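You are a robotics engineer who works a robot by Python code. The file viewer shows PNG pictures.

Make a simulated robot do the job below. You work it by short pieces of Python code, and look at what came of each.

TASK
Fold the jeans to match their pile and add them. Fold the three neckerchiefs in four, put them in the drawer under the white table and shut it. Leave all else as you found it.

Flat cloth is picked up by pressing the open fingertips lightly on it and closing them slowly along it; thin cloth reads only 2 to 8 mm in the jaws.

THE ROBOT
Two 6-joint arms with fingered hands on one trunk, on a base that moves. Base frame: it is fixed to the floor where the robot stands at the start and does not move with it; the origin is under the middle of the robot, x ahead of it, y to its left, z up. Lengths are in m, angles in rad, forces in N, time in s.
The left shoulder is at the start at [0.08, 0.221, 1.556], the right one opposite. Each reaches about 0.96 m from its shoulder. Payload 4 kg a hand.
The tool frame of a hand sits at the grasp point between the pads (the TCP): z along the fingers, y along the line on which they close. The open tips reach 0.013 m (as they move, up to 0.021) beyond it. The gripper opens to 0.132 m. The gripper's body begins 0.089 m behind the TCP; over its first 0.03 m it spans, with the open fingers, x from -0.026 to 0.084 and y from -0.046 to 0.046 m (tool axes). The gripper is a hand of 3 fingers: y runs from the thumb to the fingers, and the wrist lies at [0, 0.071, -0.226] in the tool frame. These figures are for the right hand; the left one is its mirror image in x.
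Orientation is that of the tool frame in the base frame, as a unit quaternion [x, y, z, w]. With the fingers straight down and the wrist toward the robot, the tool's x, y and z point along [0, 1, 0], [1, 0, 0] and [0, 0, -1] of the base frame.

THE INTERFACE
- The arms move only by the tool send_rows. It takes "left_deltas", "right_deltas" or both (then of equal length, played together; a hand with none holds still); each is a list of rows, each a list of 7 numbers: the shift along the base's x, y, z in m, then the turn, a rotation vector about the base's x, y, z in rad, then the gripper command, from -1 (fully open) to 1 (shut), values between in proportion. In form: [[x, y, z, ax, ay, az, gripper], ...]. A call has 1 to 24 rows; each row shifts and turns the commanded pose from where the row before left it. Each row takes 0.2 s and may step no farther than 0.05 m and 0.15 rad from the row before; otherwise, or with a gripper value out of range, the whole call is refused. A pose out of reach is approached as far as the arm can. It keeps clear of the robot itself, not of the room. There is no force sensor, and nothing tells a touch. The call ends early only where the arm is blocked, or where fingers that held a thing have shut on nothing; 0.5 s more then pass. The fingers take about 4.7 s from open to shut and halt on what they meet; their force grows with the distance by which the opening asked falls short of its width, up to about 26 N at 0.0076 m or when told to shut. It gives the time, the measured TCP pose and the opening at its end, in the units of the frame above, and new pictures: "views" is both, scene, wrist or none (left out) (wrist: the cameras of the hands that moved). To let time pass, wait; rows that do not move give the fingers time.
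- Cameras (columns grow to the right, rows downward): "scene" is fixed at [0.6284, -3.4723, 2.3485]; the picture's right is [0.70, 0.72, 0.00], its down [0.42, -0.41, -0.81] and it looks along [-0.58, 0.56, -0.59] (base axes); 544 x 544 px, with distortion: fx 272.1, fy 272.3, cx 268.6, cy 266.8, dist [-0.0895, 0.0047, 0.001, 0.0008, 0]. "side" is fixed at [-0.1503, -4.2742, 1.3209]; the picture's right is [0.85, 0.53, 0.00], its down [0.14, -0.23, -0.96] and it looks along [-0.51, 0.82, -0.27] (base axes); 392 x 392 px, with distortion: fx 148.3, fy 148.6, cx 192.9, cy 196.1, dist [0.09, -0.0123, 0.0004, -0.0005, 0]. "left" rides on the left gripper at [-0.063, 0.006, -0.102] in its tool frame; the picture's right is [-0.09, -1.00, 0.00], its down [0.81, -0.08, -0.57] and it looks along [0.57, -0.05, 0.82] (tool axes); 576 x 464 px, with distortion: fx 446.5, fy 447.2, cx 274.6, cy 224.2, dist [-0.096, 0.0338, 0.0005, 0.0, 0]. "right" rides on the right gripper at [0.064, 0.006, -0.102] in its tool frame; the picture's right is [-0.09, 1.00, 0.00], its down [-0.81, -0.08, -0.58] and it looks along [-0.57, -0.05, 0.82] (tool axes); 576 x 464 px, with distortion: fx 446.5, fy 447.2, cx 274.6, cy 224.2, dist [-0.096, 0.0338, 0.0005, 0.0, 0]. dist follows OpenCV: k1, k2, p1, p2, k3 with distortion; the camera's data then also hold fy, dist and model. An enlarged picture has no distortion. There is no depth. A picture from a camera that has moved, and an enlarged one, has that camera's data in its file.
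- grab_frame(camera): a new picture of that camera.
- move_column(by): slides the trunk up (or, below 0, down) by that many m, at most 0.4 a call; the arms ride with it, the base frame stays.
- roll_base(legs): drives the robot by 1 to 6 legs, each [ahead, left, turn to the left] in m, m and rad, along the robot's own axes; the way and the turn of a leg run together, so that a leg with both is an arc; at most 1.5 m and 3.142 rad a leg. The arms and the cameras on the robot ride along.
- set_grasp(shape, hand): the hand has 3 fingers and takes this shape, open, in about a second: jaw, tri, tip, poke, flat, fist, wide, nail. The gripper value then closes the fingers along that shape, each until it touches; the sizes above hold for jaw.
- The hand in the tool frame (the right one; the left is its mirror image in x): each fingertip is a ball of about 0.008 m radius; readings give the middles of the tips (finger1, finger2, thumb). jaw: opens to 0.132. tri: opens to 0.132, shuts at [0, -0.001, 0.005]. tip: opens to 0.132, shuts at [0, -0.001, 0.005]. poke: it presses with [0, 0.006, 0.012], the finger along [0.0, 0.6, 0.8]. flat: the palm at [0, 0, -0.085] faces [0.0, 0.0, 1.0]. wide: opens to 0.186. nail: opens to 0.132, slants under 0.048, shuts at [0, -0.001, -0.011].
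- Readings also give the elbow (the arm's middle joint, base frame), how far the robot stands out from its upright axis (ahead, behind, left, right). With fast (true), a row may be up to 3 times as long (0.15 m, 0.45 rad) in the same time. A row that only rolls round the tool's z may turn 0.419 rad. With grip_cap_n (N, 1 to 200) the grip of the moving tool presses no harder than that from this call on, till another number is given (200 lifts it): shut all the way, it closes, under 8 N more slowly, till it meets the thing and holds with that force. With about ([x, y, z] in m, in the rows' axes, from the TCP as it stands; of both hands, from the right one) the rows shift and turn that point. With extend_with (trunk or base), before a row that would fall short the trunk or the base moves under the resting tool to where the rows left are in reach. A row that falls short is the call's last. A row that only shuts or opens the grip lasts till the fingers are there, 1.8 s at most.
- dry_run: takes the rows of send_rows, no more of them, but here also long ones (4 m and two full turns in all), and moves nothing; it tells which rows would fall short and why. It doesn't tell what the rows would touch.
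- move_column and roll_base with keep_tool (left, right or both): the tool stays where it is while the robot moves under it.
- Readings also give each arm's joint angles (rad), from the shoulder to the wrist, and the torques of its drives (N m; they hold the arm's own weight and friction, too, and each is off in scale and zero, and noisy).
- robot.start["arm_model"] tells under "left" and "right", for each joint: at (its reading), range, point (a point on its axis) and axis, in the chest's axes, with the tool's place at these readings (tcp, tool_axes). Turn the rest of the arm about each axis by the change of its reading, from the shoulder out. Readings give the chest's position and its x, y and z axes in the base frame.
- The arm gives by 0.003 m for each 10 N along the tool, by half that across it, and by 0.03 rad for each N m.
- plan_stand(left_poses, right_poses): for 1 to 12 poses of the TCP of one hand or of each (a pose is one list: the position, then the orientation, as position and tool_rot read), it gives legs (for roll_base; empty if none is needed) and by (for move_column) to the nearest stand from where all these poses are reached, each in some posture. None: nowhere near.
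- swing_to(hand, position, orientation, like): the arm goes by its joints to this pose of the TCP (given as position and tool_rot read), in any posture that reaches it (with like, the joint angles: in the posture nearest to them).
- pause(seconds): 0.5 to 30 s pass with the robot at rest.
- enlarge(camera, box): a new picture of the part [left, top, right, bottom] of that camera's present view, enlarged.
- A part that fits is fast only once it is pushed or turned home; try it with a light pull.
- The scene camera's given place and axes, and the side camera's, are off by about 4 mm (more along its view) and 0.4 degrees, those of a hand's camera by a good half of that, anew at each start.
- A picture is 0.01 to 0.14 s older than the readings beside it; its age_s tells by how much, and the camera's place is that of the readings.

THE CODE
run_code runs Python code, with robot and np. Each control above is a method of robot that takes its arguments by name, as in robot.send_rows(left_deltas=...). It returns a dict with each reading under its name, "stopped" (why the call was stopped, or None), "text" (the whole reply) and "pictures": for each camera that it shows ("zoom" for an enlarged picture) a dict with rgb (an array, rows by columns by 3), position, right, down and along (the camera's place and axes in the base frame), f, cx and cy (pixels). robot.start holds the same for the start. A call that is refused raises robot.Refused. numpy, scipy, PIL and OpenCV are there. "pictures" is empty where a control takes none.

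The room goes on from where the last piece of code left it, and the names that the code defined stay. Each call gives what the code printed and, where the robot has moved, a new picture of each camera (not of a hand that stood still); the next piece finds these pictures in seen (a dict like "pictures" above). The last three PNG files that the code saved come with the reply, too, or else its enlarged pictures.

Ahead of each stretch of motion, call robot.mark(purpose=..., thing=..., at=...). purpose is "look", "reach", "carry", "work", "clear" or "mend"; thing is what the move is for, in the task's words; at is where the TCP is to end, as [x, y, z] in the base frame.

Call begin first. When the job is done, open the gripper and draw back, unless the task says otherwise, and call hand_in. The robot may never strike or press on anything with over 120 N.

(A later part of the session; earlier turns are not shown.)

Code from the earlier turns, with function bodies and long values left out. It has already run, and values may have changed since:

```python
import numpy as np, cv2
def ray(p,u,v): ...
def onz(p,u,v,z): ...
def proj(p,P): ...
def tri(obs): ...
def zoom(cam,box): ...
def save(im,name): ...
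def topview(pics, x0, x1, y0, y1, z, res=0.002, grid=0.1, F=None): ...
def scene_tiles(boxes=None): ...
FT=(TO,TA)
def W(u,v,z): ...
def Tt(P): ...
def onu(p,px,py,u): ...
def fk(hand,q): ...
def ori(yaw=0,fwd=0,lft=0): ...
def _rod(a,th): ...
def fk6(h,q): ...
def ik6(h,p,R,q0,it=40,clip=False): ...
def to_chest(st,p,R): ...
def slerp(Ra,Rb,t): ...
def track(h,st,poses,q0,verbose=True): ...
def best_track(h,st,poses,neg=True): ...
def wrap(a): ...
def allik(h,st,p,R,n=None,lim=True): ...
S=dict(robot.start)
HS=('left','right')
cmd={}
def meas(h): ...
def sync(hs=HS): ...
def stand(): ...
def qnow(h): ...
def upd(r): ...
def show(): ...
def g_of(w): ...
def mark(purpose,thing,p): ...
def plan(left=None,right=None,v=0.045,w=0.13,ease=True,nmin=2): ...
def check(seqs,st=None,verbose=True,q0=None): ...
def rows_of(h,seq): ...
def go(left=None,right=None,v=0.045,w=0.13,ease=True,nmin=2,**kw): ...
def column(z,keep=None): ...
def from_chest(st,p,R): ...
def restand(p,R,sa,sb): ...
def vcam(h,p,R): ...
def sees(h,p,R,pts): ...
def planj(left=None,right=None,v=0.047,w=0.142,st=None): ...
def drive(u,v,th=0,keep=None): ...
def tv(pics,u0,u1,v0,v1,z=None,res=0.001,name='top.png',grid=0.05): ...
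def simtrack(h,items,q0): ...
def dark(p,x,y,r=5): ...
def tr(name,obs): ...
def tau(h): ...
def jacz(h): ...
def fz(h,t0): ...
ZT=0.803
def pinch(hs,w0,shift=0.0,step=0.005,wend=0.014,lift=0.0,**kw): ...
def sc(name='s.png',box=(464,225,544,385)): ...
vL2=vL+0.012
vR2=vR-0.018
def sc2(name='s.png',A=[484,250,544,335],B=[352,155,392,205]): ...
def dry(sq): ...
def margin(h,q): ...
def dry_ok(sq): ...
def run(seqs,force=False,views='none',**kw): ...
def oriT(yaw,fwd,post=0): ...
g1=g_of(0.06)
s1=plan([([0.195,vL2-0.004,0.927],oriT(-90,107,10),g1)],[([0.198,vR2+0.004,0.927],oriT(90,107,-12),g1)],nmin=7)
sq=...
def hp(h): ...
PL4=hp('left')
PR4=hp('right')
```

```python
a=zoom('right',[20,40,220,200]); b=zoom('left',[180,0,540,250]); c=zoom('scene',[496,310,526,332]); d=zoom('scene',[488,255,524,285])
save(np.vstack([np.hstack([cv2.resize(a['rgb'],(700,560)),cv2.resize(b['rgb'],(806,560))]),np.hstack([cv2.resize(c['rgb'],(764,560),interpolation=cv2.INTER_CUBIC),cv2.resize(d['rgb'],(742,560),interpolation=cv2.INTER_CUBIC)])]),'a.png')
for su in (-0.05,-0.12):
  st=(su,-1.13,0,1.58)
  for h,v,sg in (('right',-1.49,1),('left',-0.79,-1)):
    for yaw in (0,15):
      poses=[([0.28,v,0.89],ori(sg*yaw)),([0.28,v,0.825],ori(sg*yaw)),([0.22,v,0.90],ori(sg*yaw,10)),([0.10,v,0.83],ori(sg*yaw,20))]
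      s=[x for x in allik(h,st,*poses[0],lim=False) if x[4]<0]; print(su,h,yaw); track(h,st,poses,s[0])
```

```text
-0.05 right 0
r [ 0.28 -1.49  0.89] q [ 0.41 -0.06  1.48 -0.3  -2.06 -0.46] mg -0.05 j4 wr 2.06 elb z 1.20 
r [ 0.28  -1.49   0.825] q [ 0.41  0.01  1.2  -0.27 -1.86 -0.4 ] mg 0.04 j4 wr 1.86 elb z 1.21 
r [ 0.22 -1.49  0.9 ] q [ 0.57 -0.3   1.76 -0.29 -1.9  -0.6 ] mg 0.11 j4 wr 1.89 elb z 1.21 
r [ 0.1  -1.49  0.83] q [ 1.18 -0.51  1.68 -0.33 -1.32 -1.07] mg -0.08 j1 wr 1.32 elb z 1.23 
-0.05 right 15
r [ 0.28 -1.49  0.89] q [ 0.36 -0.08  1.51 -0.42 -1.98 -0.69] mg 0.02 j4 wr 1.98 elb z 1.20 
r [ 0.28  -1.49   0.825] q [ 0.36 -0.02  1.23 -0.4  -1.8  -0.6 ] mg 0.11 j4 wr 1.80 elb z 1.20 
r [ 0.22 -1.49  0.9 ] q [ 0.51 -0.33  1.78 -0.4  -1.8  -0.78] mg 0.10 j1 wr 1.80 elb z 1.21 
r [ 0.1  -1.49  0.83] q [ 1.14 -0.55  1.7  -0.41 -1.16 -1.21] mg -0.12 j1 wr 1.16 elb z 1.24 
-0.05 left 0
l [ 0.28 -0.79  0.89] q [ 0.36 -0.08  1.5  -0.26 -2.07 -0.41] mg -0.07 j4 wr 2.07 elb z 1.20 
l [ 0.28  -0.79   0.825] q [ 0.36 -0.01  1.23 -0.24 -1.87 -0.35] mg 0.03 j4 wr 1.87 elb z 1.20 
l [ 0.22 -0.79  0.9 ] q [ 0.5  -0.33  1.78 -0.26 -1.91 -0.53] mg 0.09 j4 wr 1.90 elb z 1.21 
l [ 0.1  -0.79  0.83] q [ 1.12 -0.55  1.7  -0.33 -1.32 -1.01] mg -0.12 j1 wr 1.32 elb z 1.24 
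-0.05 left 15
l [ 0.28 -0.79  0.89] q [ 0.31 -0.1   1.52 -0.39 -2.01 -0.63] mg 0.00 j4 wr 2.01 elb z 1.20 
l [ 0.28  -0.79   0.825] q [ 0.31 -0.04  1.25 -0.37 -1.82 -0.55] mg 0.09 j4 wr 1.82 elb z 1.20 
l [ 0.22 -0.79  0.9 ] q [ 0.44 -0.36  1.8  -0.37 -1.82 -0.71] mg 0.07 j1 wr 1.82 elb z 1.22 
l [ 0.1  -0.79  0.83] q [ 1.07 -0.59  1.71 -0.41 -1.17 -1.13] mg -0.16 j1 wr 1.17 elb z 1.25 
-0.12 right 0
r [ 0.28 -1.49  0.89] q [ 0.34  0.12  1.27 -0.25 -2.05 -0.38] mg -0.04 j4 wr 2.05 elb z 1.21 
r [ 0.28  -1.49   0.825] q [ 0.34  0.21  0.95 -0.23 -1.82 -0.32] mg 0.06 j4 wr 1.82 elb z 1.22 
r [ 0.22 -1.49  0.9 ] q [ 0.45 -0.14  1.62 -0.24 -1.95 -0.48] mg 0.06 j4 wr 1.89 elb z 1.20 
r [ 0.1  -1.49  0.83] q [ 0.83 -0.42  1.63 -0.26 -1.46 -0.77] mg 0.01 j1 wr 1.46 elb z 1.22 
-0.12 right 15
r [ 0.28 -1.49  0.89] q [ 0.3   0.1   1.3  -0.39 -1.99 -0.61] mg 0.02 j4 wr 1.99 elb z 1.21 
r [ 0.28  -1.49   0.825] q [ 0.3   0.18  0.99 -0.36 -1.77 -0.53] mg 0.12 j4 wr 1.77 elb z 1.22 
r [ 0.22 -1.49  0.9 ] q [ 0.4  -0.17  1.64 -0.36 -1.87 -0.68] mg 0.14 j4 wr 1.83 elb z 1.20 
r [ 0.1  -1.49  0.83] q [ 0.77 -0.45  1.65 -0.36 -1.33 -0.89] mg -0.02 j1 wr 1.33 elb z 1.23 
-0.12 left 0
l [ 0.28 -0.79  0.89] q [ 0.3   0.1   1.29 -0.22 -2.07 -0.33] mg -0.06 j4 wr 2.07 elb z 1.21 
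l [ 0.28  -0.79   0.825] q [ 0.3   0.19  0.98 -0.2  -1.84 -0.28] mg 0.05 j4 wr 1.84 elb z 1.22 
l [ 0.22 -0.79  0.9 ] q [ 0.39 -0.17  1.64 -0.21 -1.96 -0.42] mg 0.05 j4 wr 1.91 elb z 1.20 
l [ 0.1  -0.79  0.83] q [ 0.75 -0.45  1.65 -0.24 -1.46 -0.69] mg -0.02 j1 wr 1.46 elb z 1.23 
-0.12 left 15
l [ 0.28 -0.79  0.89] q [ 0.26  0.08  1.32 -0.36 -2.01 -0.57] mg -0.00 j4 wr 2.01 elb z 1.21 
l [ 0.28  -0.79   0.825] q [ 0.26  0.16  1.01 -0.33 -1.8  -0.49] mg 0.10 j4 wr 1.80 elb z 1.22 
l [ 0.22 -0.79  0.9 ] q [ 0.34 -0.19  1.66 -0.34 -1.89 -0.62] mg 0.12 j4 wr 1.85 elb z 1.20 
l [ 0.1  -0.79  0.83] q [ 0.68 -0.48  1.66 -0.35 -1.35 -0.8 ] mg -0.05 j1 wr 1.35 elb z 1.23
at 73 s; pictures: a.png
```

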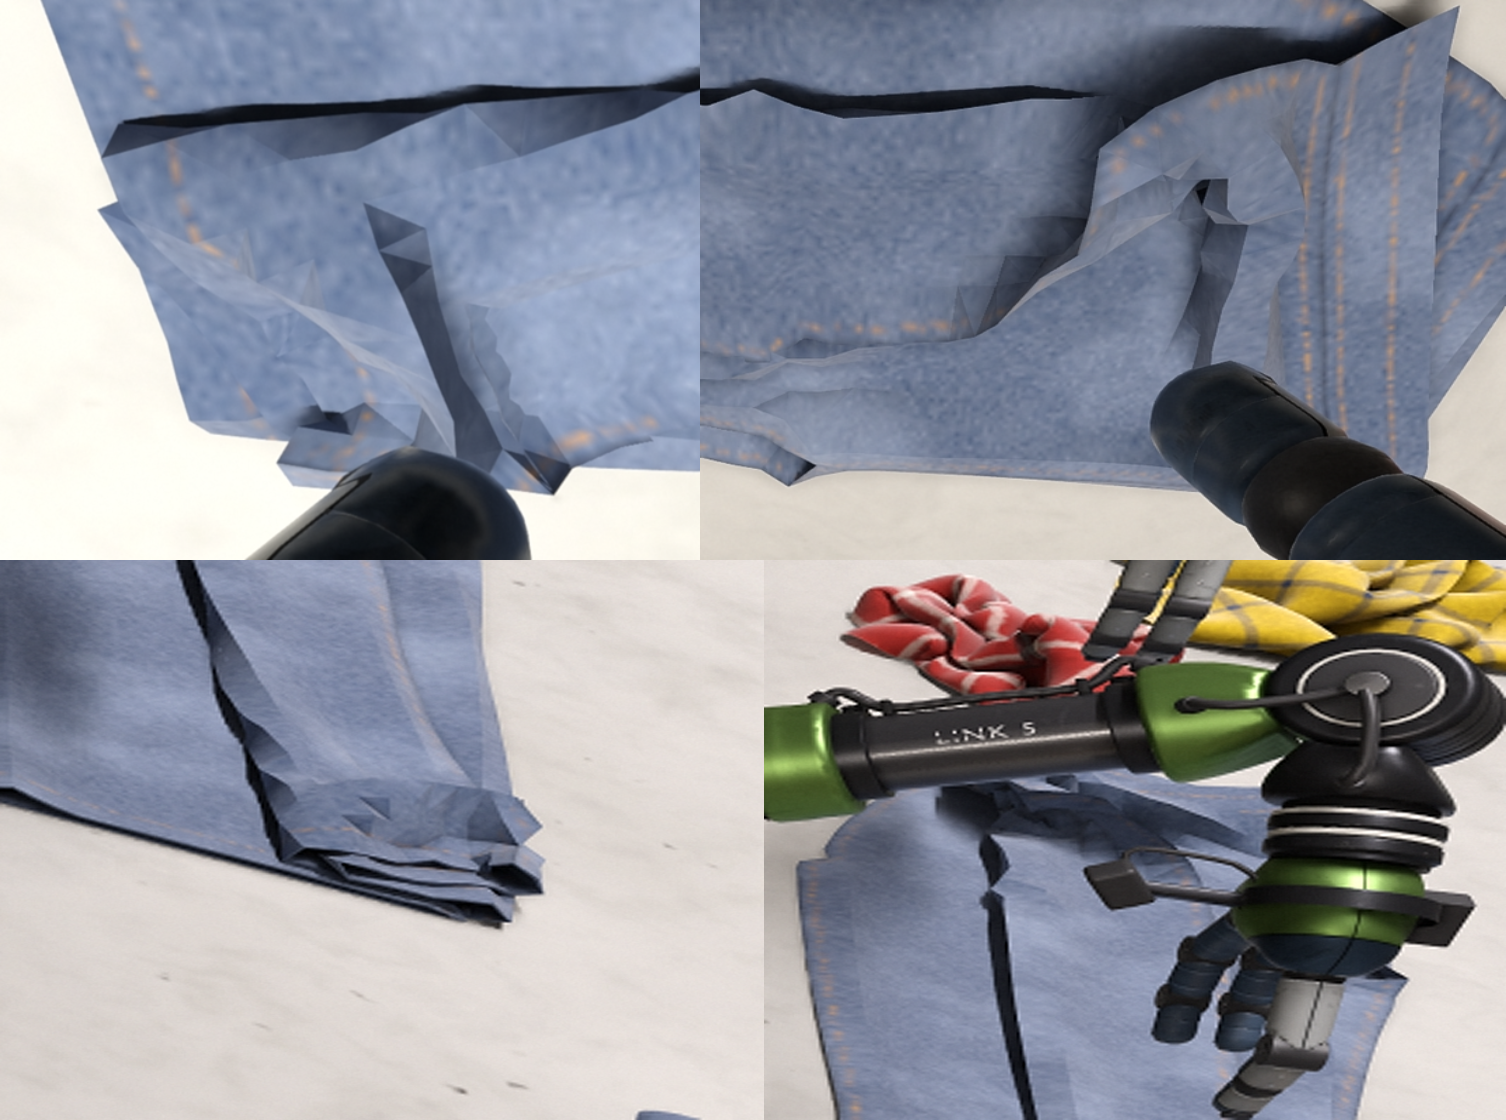

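```python
mark('mend','jeans',[0.28,-1.45,0.885])
column(1.58); drive(-0.11,-1.12,0); show()
g1=g_of(0.055)
sq=planj([([0.275,-0.83,0.885],ori(-18),g1)],[([0.275,-1.42,0.885],ori(18),g1)]); check(sq)
print([x[0].round(2).tolist() for x in sq['right']])
run(sq); show()
PL5=hp('left');PR5=hp('right'); _=sc2('b.png')
```

```text
t 77.8 stand [-0.115 -1.117  0.003  1.58 ]
  left p [ 0.3904 -0.8265  1.1596] z [ 0.14  0.   -0.99] y [-0.08 -1.   -0.01] w 0.0602 dcmd [0. 0. 0.] q [-0.01  0.12  2.08 -0.74 -1.89 -1.96]
  right p [ 0.3928 -1.4462  1.159 ] z [ 0.14  0.   -0.99] y [-0.09  1.   -0.01] w 0.06 dcmd [0. 0. 0.] q [ 0.1   0.13  2.07 -0.7  -1.83 -2.03]
Traceback (most recent call last):
  File "code42", line 5, in <module>
    sq=planj([([0.275,-0.83,0.885],ori(-18),g1)],[([0.275,-1.42,0.885],ori(18),g1)]); check(sq)
  File "code14", line 11, in planj
    if not c: raise RuntimeError('no ik %s %s'%(h,a[0]))
              ^^^^^^^^^^^^^^^^^^^^^^^^^^^^^^^^^^^^^^^^^^
RuntimeError: no ik left [0.275, -0.83, 0.885]
at 78 s; pictures: scene, right, left, side
```

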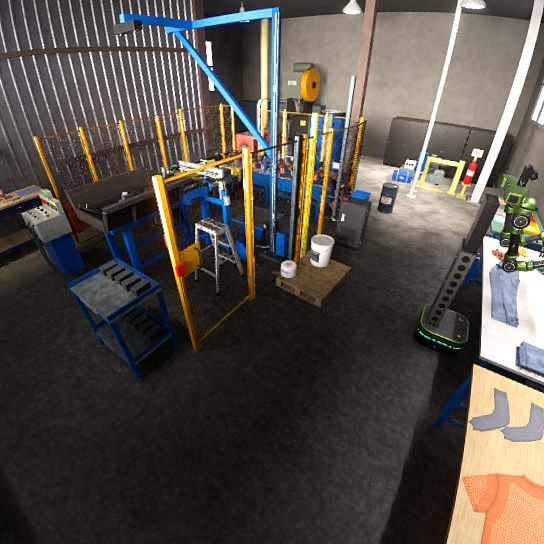

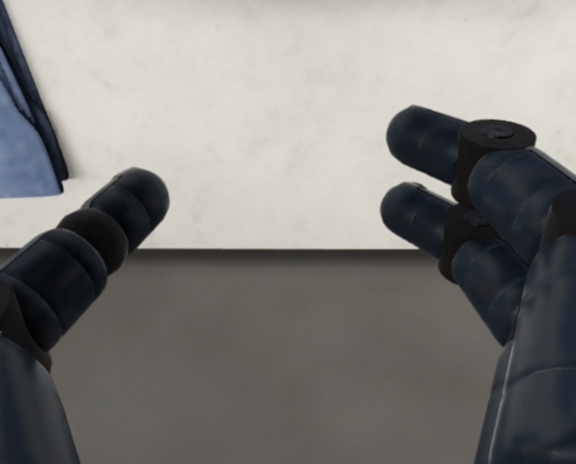

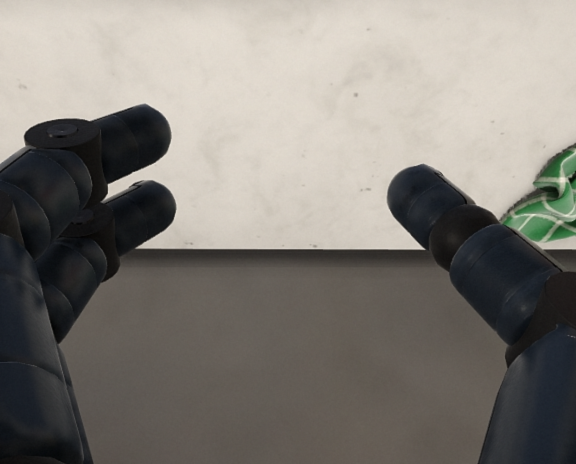

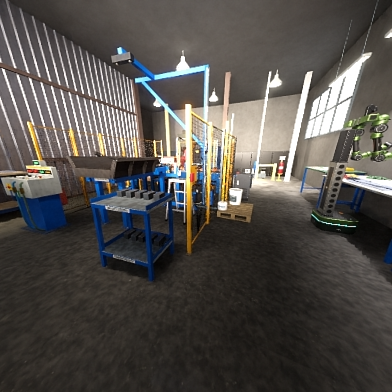

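```python
sq=planj([([0.275,-0.82,0.875],ori(-18,5),g1)],[([0.275,-1.42,0.875],ori(18,5),g1)]); check(sq)
print([x[0].round(2).tolist() for x in sq['right']])
run(sq); show()
PL5=hp('left');PR5=hp('right'); _=sc2('b.png')
```

```text
check left rows 12 margin 0.08 at row 11 joint 4 wrist 1.89 elbow z 1.20 dq 0.13 q_end [ 0.15 -0.02  1.41 -0.3  -1.93 -0.48]
check right rows 12 margin 0.08 at row 11 joint 4 wrist 1.83 elbow z 1.20 dq 0.14 q_end [ 0.17 -0.02  1.41 -0.31 -1.92 -0.5 ]
[[0.39, -1.44, 1.15], [0.39, -1.44, 1.12], [0.39, -1.43, 1.09], [0.39, -1.43, 1.06], [0.38, -1.42, 1.04], [0.37, -1.42, 1.01], [0.36, -1.42, 0.98], [0.35, -1.42, 0.96], [0.33, -1.42, 0.93], [0.31, -1.42, 0.91], [0.29, -1.42, 0.89], [0.27, -1.42, 0.88]]
t 80.7 stand [-0.115 -1.117  0.003  1.58 ]
  left p [ 0.2728 -0.8195  0.8758] z [ 0.08  0.   -1.  ] y [ 0.95 -0.31  0.08] w 0.0557 dcmd [-2.2  0.5  0.8] q [ 0.14 -0.03  1.43 -0.3  -1.94 -0.48]
  right p [ 0.273 -1.419  0.876] z [ 0.09 -0.01 -1.  ] y [0.95 0.31 0.08] w 0.0552 dcmd [-2.  1.  1.] q [ 0.17 -0.04  1.43 -0.32 -1.93 -0.5 ]
at 81 s; pictures: scene, right, left, side, b.png
```

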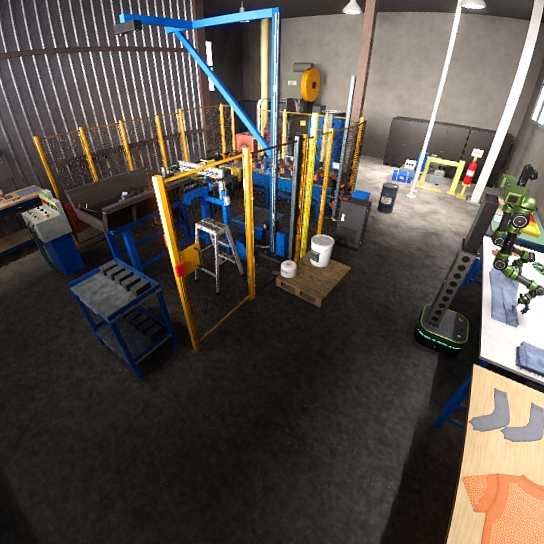

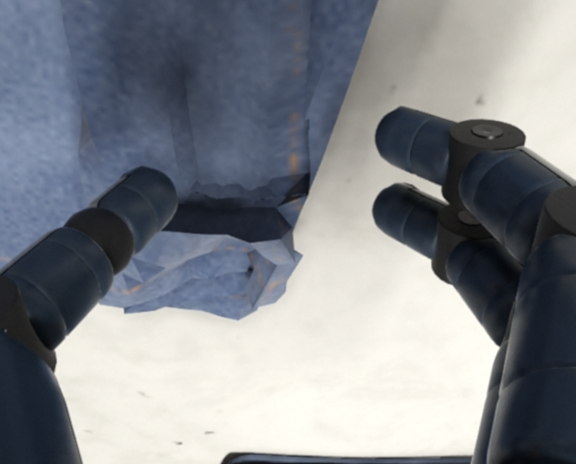

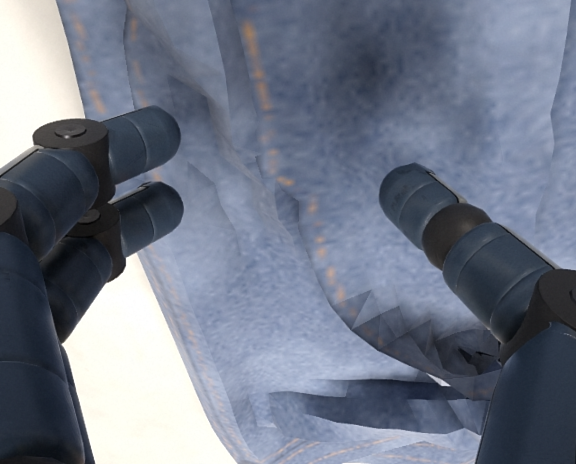

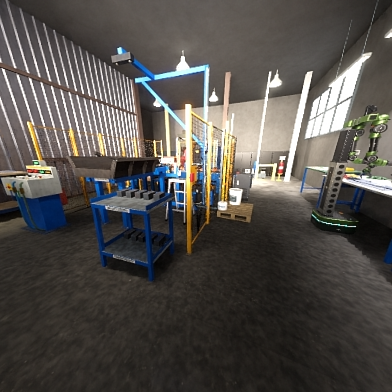

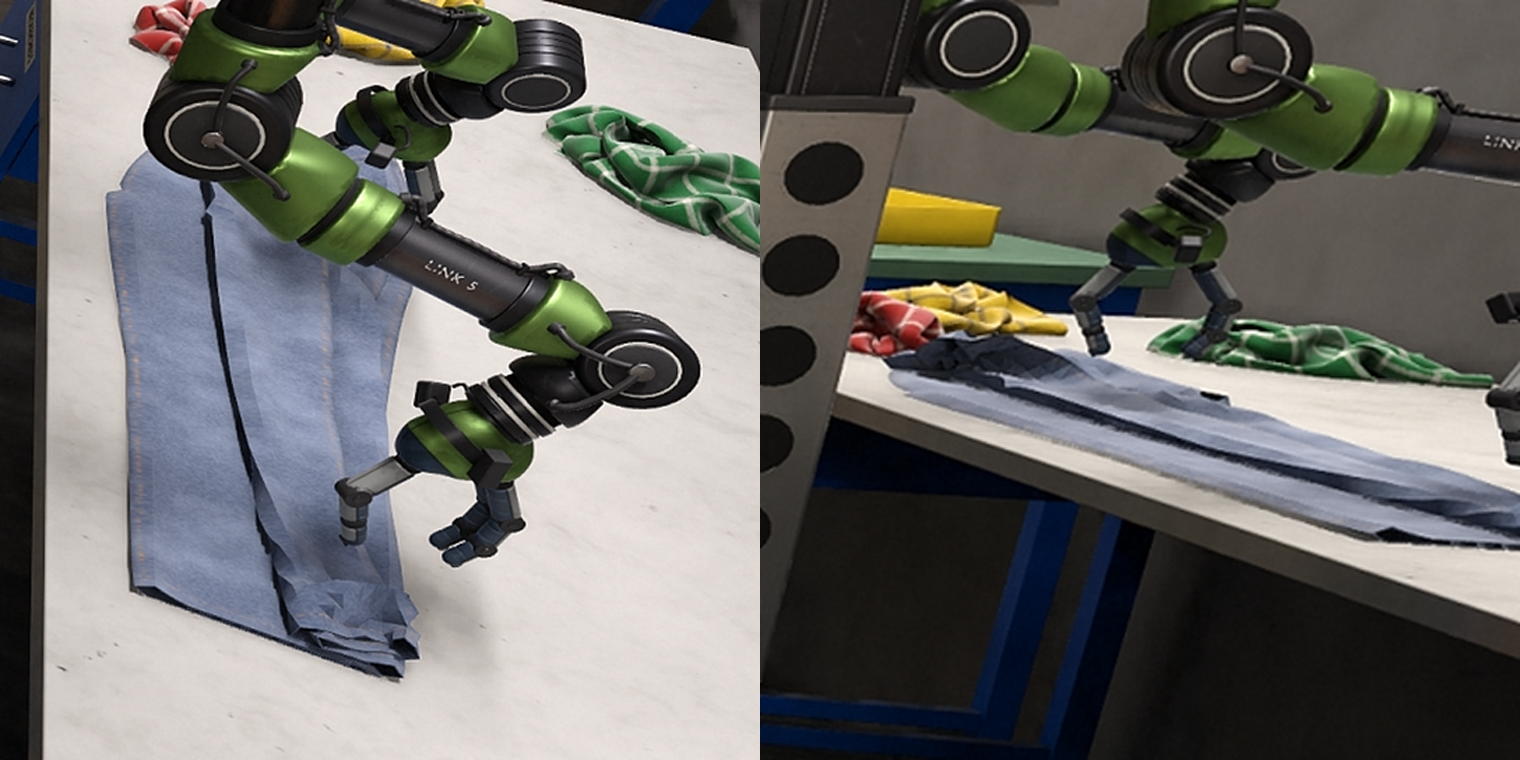

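```python
from scipy.ndimage import gaussian_filter, uniform_filter
def hmap(pa,pb,u0,u1,v0,v1,zs,res=0.001,sig=8,hpf=3):
    best=None
    C=[]
    for z in zs:
        A=topview([pa],u0,u1,v0,v1,z,res,0,FT).astype(np.float32).mean(2); B=topview([pb],u0,u1,v0,v1,z,res,0,FT).astype(np.float32).mean(2)
        m=(A>0)&(B>0)
        A=gaussian_filter(np.log(A+10),0.8);B=gaussian_filter(np.log(B+10),0.8)
        A=A-gaussian_filter(A,hpf);B=B-gaussian_filter(B,hpf)
        A=np.clip(A,-.08,.08);B=np.clip(B,-.08,.08)
        c=gaussian_filter(A*B,sig)/np.sqrt(gaussian_filter(A*A,sig)*gaussian_filter(B*B,sig)+1e-12); C.append(c*m)
    C=np.array(C); return np.array(zs)[C.argmax(0)],C.max(0)
def showh(H,Cm,pic,u0,u1,v0,v1,z,name,thr=0.45,res=0.001,step=0.02,k=3):
    im=topview([pic],u0,u1,v0,v1,z,res/k,0.05,FT)
    for r in range(10,H.shape[0],int(step/res)):
        for c in range(10,H.shape[1],int(step/res)):
            if Cm[r,c]>thr: cv2.putText(im,'%d'%round((H[r,c]-ZT)*1000),(c*k-8,r*k+5),0,0.5,(255,255,0),1)
    if name: save(im,name)
    return im
zs=np.arange(0.797,0.85,0.001)
box=(0.15,0.40,-0.93,-0.68); H,Cm=hmap(PL4,PL5,*box,zs); i1=showh(H,Cm,PL5,*box,0.82,None)
box=(0.15,0.40,-1.56,-1.31); H,Cm=hmap(PR4,PR5,*box,zs); i2=showh(H,Cm,PR5,*box,0.82,None)
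save(np.hstack([i1,i2]),'a.png')
```

```text
at 81 s; pictures: a.png
```

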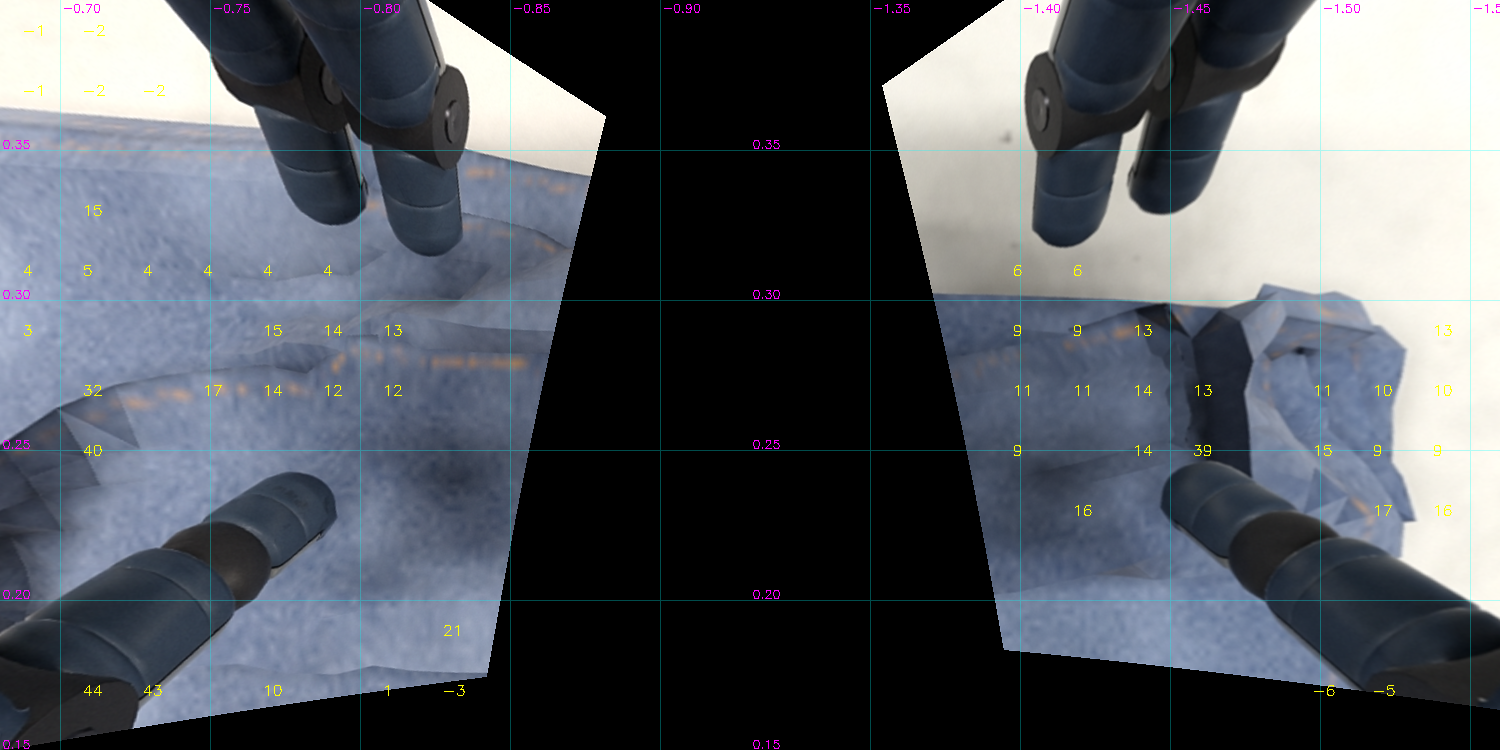

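```python
a=zoom('right',[90,150,330,340]); b=topview([PR4],0.19,0.33,-1.55,-1.41,0.825,0.0002,0.02,FT); c=topview([PR5],0.19,0.33,-1.55,-1.41,0.825,0.0002,0.02,FT)
save(cv2.resize(a['rgb'],None,fx=1.6,fy=1.6,interpolation=cv2.INTER_CUBIC),'a.png'); save(np.hstack([b,c]),'b.png')
```

```text
at 81 s; pictures: a.png, b.png
```

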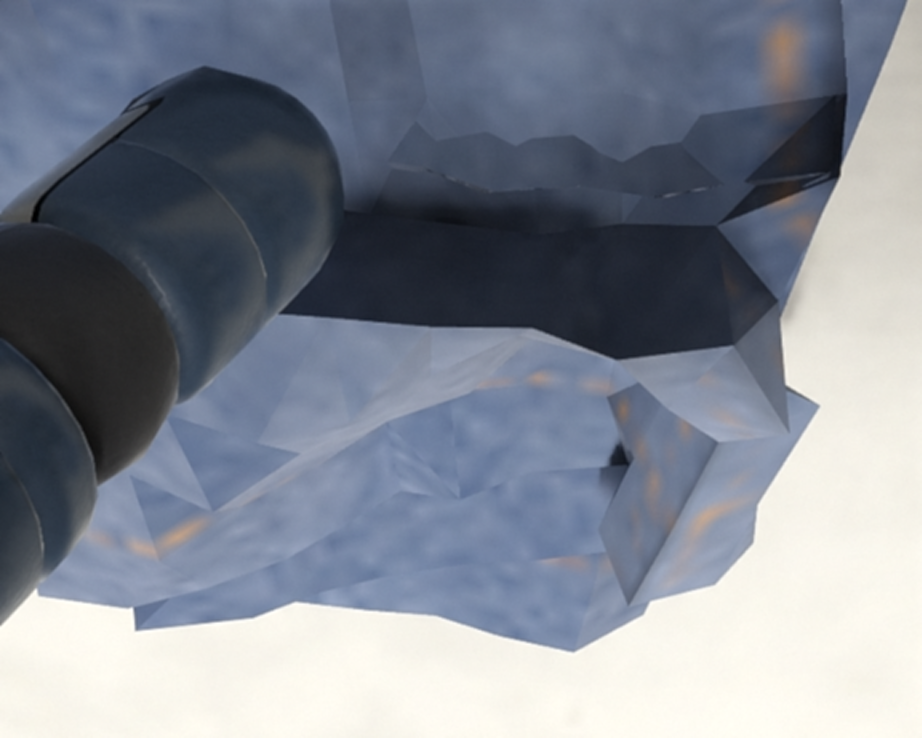

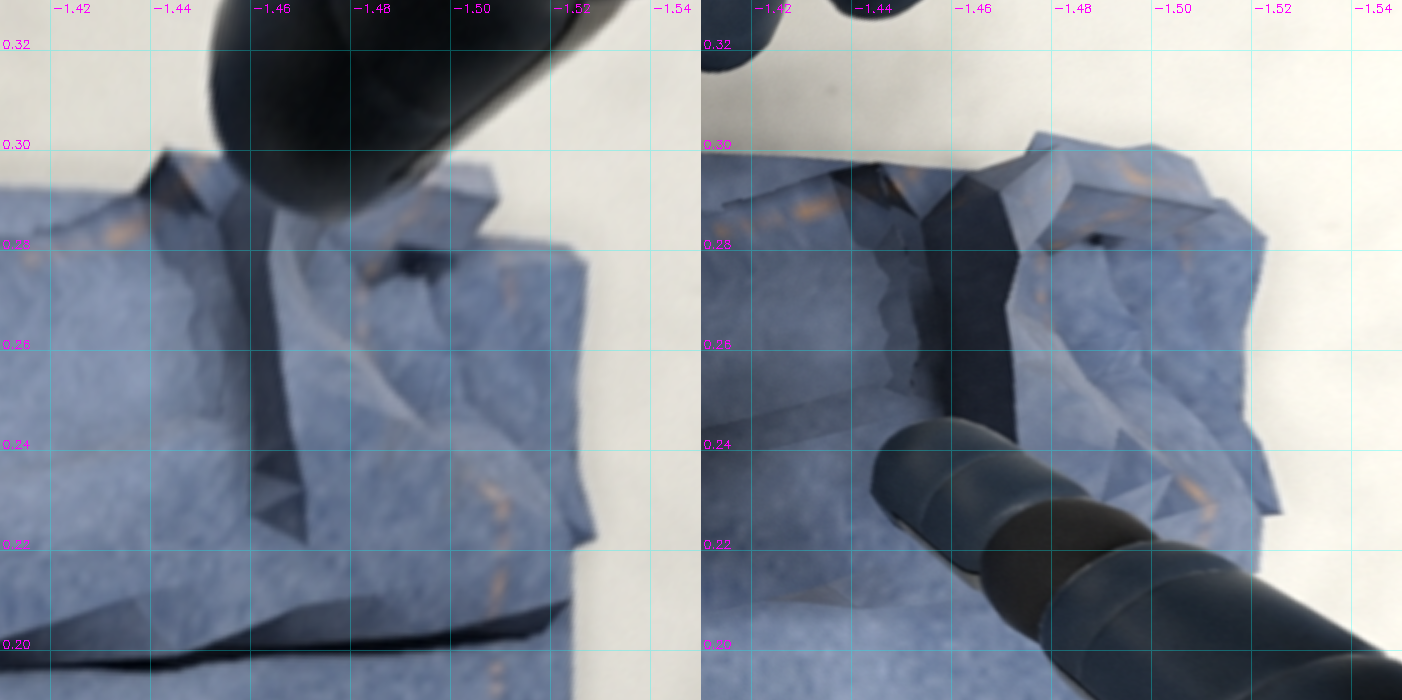

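```python
g1=g_of(0.04)
go([([0.281,-0.785,0.855],ori(-10,2),g1),([0.281,-0.778,0.823],ori(-8,0),g1)],[([0.286,-1.482,0.862],ori(10,2),g1),([0.286,-1.49,0.828],ori(6,0),g1)],v=[0.025,0.012]); show()
A=(hp('right')['rgb'],hp('left')['rgb'])
pinch(HS,0.04,{'left':-0.7,'right':-0.2},grip_cap_n=12); show()
save(np.hstack(A),'a.png')
```

```text
t 82.5 stand [-0.115 -1.117  0.003  1.58 ]
  left p [ 0.2787 -0.7778  0.8239] z [-0.    0.01 -1.  ] y [ 0.99 -0.14 -0.  ] w 0.0396 dcmd [-2.3  0.2  0.9] q [ 0.27  0.14  1.04 -0.27 -1.83 -0.39]
  right p [ 0.2844 -1.4895  0.8291] z [-0.01  0.   -1.  ] y [ 0.99  0.1  -0.01] w 0.0403 dcmd [-1.6  0.5  1.1] q [ 0.37  0.19  0.99 -0.3  -1.82 -0.44]
t 85.1 stand [-0.115 -1.117  0.003  1.58 ]
  left p [ 0.268  -0.7758  0.8237] z [ 0.    0.01 -1.  ] y [ 0.99 -0.14  0.  ] w 0.0038 dcmd [-1.9  0.6  0.7] q [ 0.28  0.12  1.08 -0.28 -1.83 -0.4 ]
  right p [ 0.281  -1.4895  0.8291] z [-0.01  0.   -1.  ] y [ 0.99  0.1  -0.01] w 0.0 dcmd [-1.8  0.8  1.1] q [ 0.37  0.18  1.   -0.3  -1.82 -0.45]
at 85 s; pictures: scene, right, left, side, a.png
```

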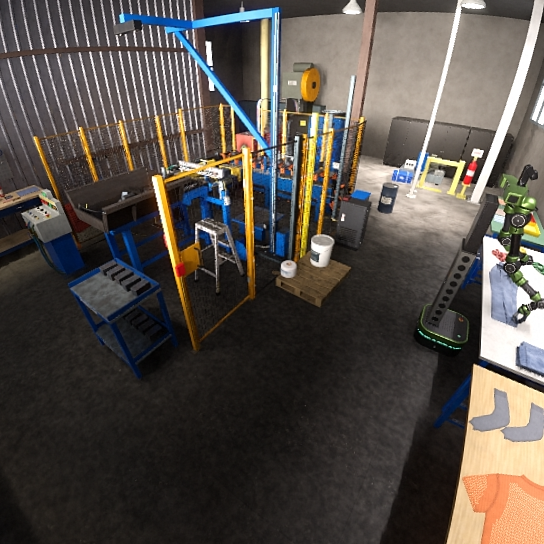

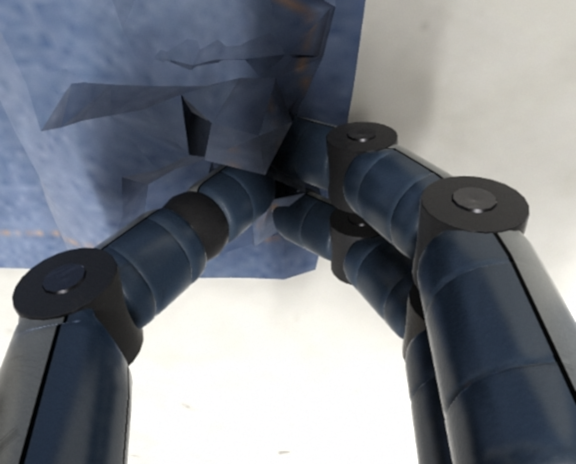

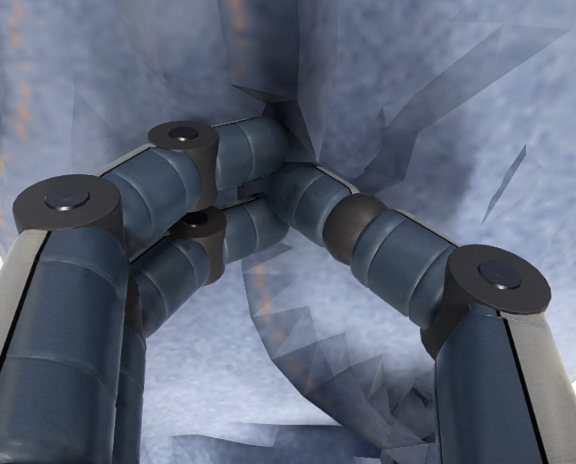

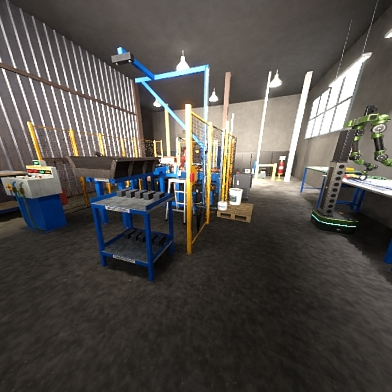

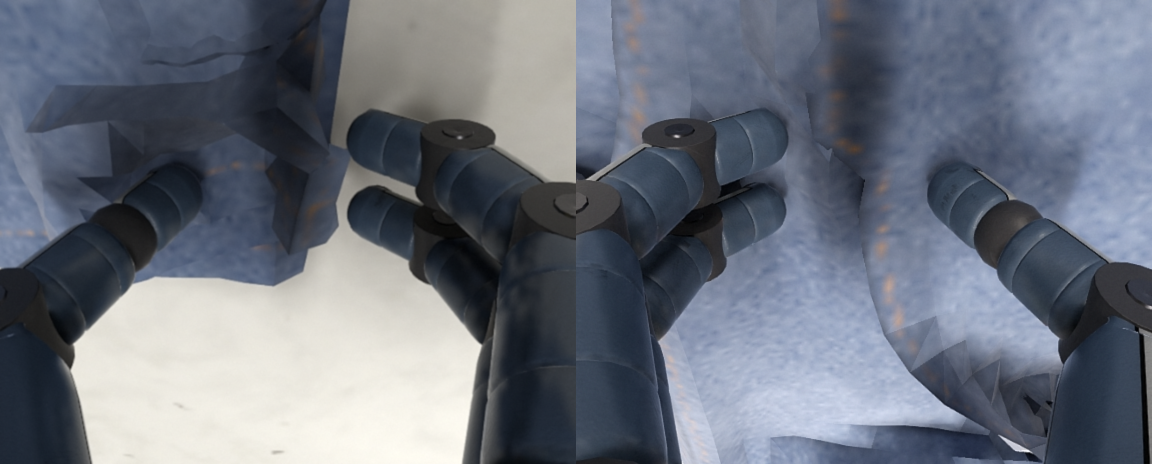

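```python
print(S['left_fingertips'],S['right_fingertips'])
pl=cmd['left'][0];pr=cmd['right'][0]
go([(pl+[-0.012,0,0.04],ori(-10,6))],[(pr+[-0.012,0,0.04],ori(8,6))],v=0.012); show()
_=sc2('b.png')
```

```text
[[-0.0125, 0.008, 0.0039], [0.0117, 0.0045, 0.0031], [-0.0005, -0.0058, 0.0014]] [[0.0118, 0.0065, 0.0072], [-0.012, 0.0056, 0.0072], [0.0001, -0.0086, 0.0062]]
t 87.0 stand [-0.115 -1.117  0.003  1.58 ]
  left p [ 0.2558 -0.7762  0.8639] z [ 0.1   0.   -0.99] y [ 0.98 -0.17  0.1 ] w 0.0002 dcmd [-2.1  0.2  0.9] q [ 0.3  -0.04  1.4  -0.29 -1.88 -0.49]
  right p [ 0.2688 -1.4891  0.8688] z [ 0.1   0.   -0.99] y [0.99 0.14 0.1 ] w 0.0 dcmd [-2.   1.3  0.8] q [ 0.4   0.02  1.35 -0.32 -1.88 -0.55]
at 87 s; pictures: scene, right, left, side, b.png
```

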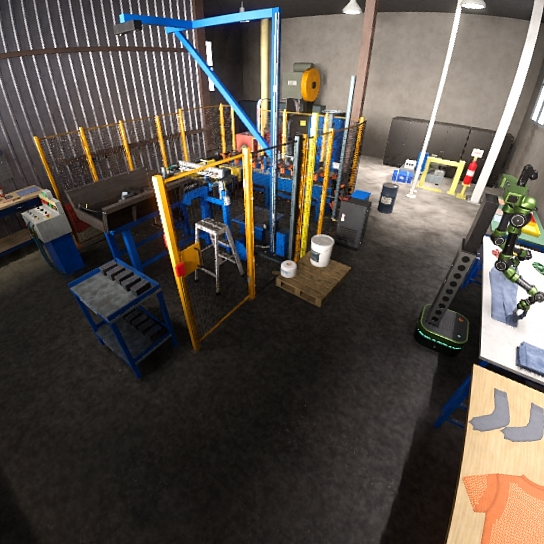

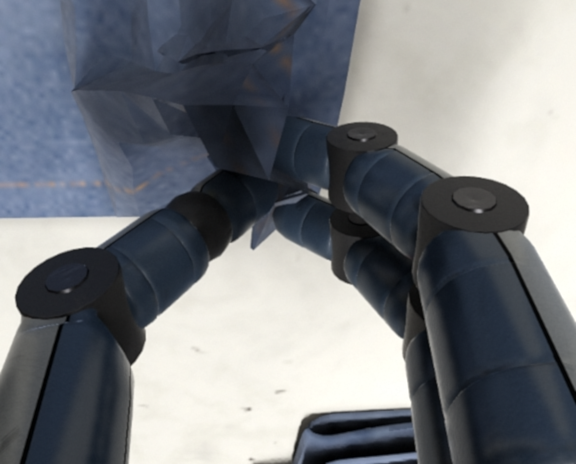

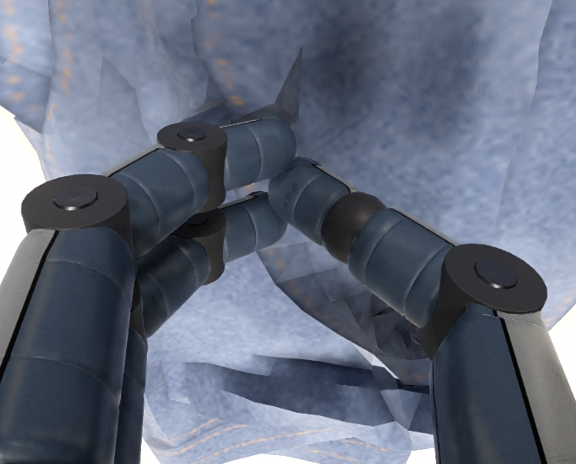

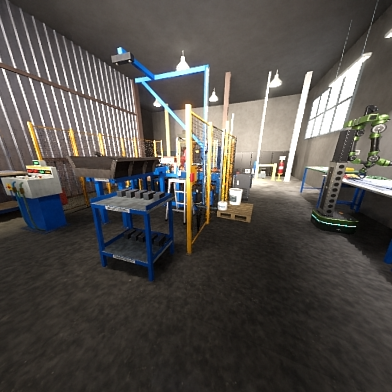

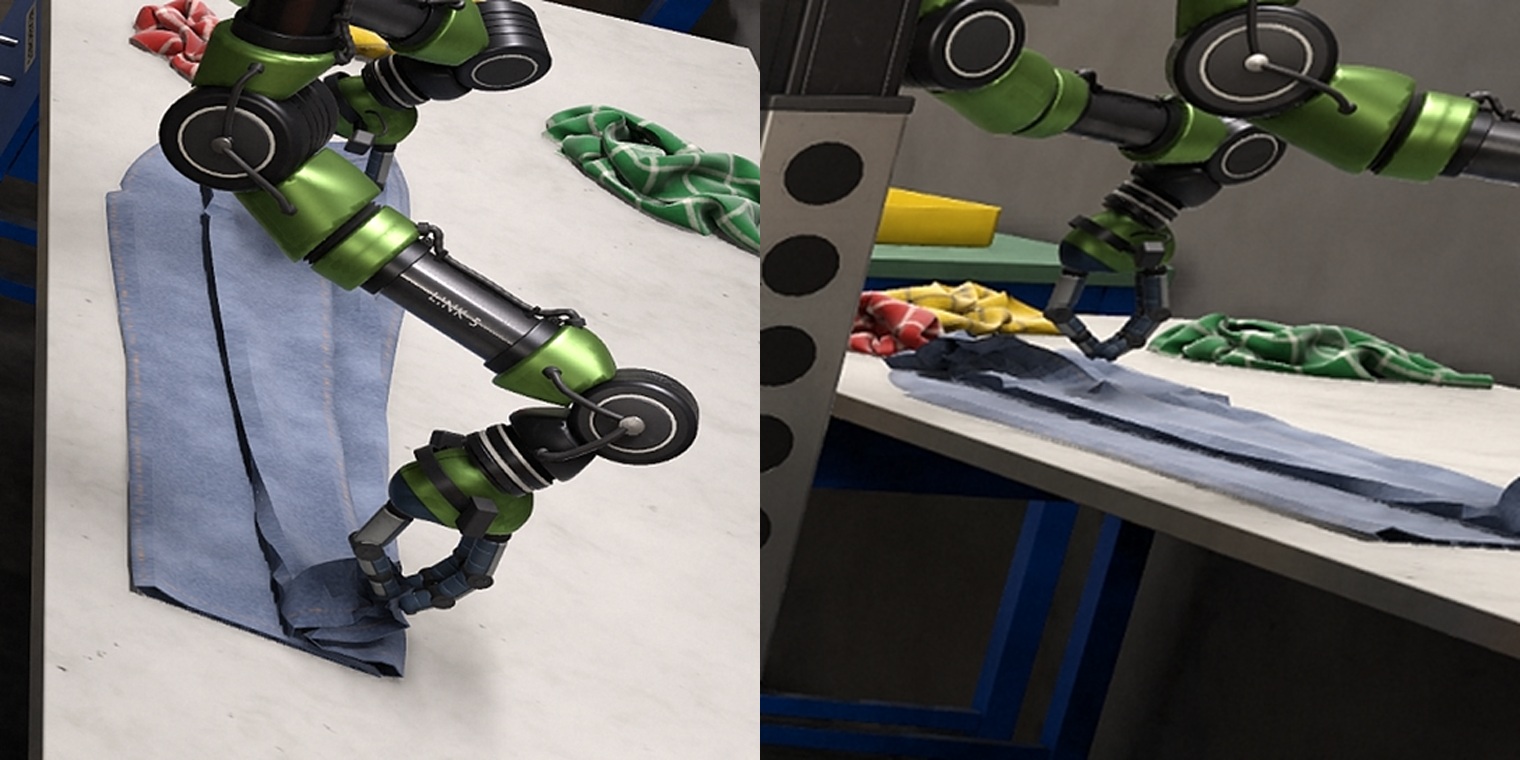

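```python
PL6=hp('left')
box=(0.15,0.36,-0.86,-0.62); zs=np.arange(0.797,0.865,0.001)
H,Cm=hmap(PL6,PL5,*box,zs,sig=5); i1=showh(H,Cm,PL6,*box,0.83,None,thr=0.5,step=0.012,k=4)
H,Cm=hmap(PL6,PL4,*box,zs,sig=6); i2=showh(H,Cm,PL4,*box,0.83,None,thr=0.45,step=0.012,k=4)
save(np.hstack([i1,i2]),'a.png')
save(np.hstack([PL5['rgb'],PL6['rgb'],PL4['rgb']]),'b.png')
```

```text
at 87 s; pictures: a.png, b.png
```

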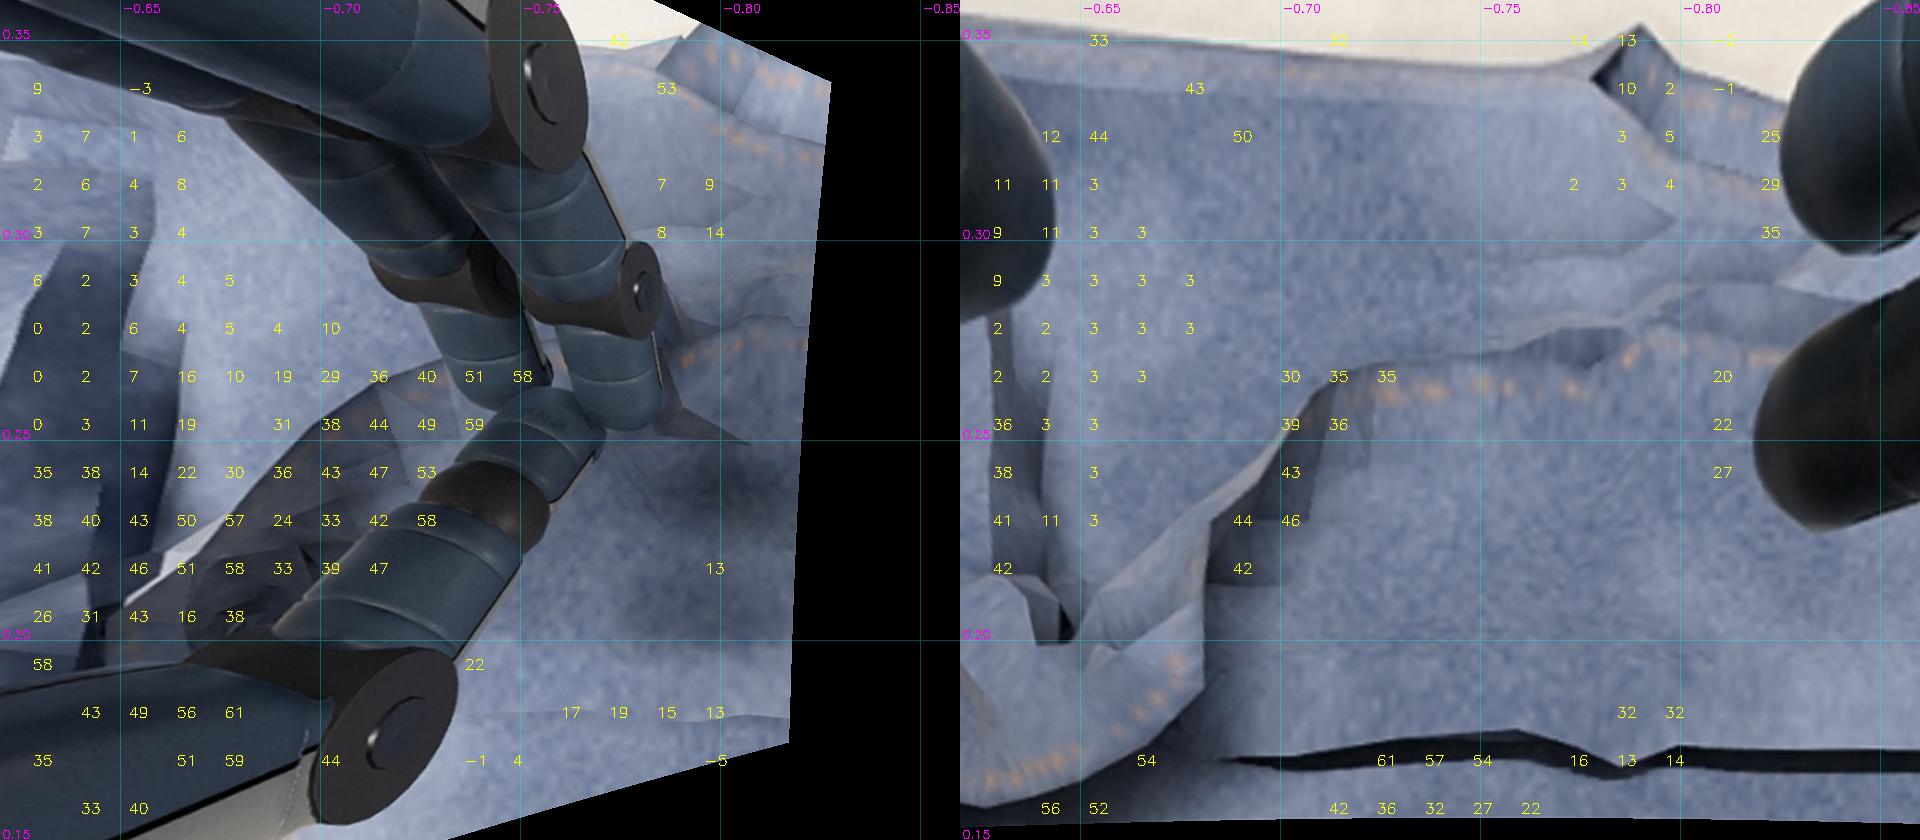

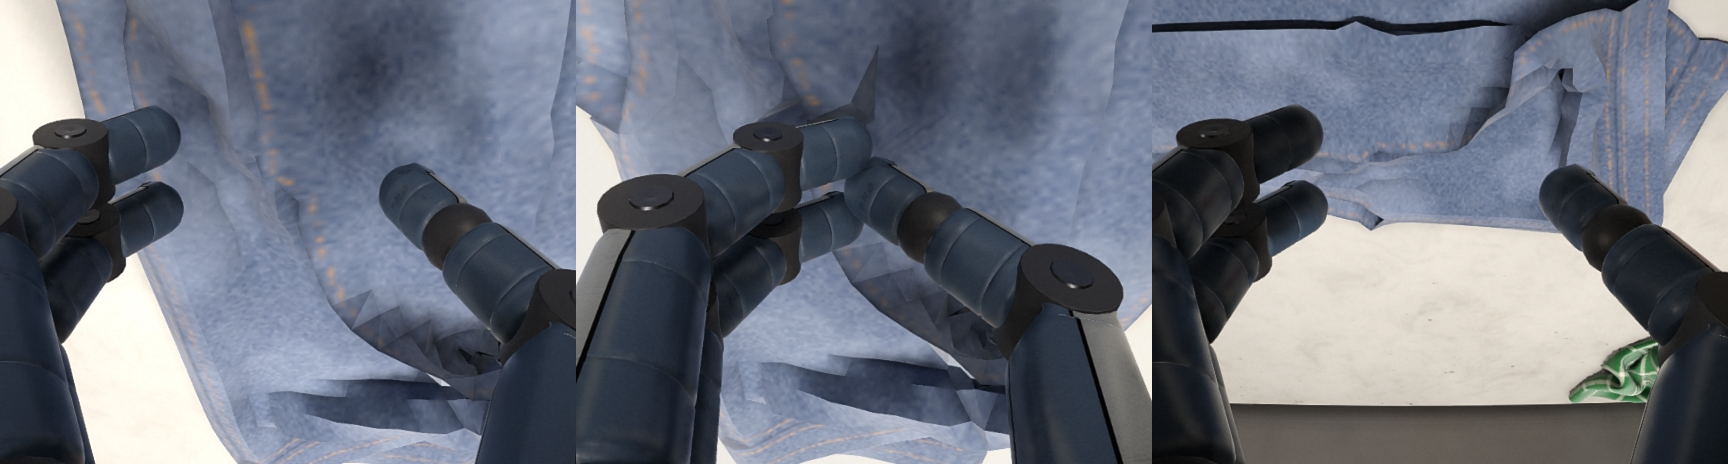

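```python
g1=g_of(0.05)
sq=plan(left=[([0.266,-0.75,0.866],ori(0,5),g1),([0.273,-0.724,0.86],ori(8,4),g1)],v=0.008,nmin=8); check(sq); run(sq)
go(left=[([0.273,-0.722,0.826],ori(8,0),g1)],v=0.012); show()
A=hp('left')['rgb']
pinch(['left'],0.05,{'left':-0.7},grip_cap_n=12); show()
save(A,'a.png')
```

```text
check left rows 8 margin 0.08 at row 4 joint 4 wrist 1.89 elbow z 1.20 dq 0.04 q_end [ 0.46  0.12  1.19 -0.2  -1.92 -0.34]
t 90.3 stand [-0.115 -1.117  0.003  1.58 ]
  left p [ 0.271  -0.7215  0.8266] z [-0.    0.01 -1.  ] y [ 0.99  0.14 -0.  ] w 0.0499 dcmd [-2.   0.5  0.6] q [ 0.45  0.2   0.97 -0.21 -1.84 -0.29]
  right p [ 0.2689 -1.4893  0.869 ] z [ 0.1  -0.   -0.99] y [0.99 0.14 0.1 ] w 0.0 dcmd [-1.9  1.   1. ] q [ 0.4   0.02  1.35 -0.32 -1.88 -0.55]
t 93.4 stand [-0.115 -1.117  0.003  1.58 ]
  left p [ 0.2565 -0.7231  0.8268] z [-0.    0.01 -1.  ] y [ 0.99  0.14 -0.  ] w 0.0 dcmd [-1.9  1.   0.8] q [ 0.46  0.16  1.03 -0.22 -1.85 -0.31]
  right p [ 0.269  -1.4894  0.8689] z [ 0.1  -0.   -0.99] y [0.99 0.14 0.1 ] w 0.0 dcmd [-1.8  0.9  0.9] q [ 0.4   0.02  1.35 -0.32 -1.88 -0.55]
at 93 s; pictures: scene, left, side, a.png
```

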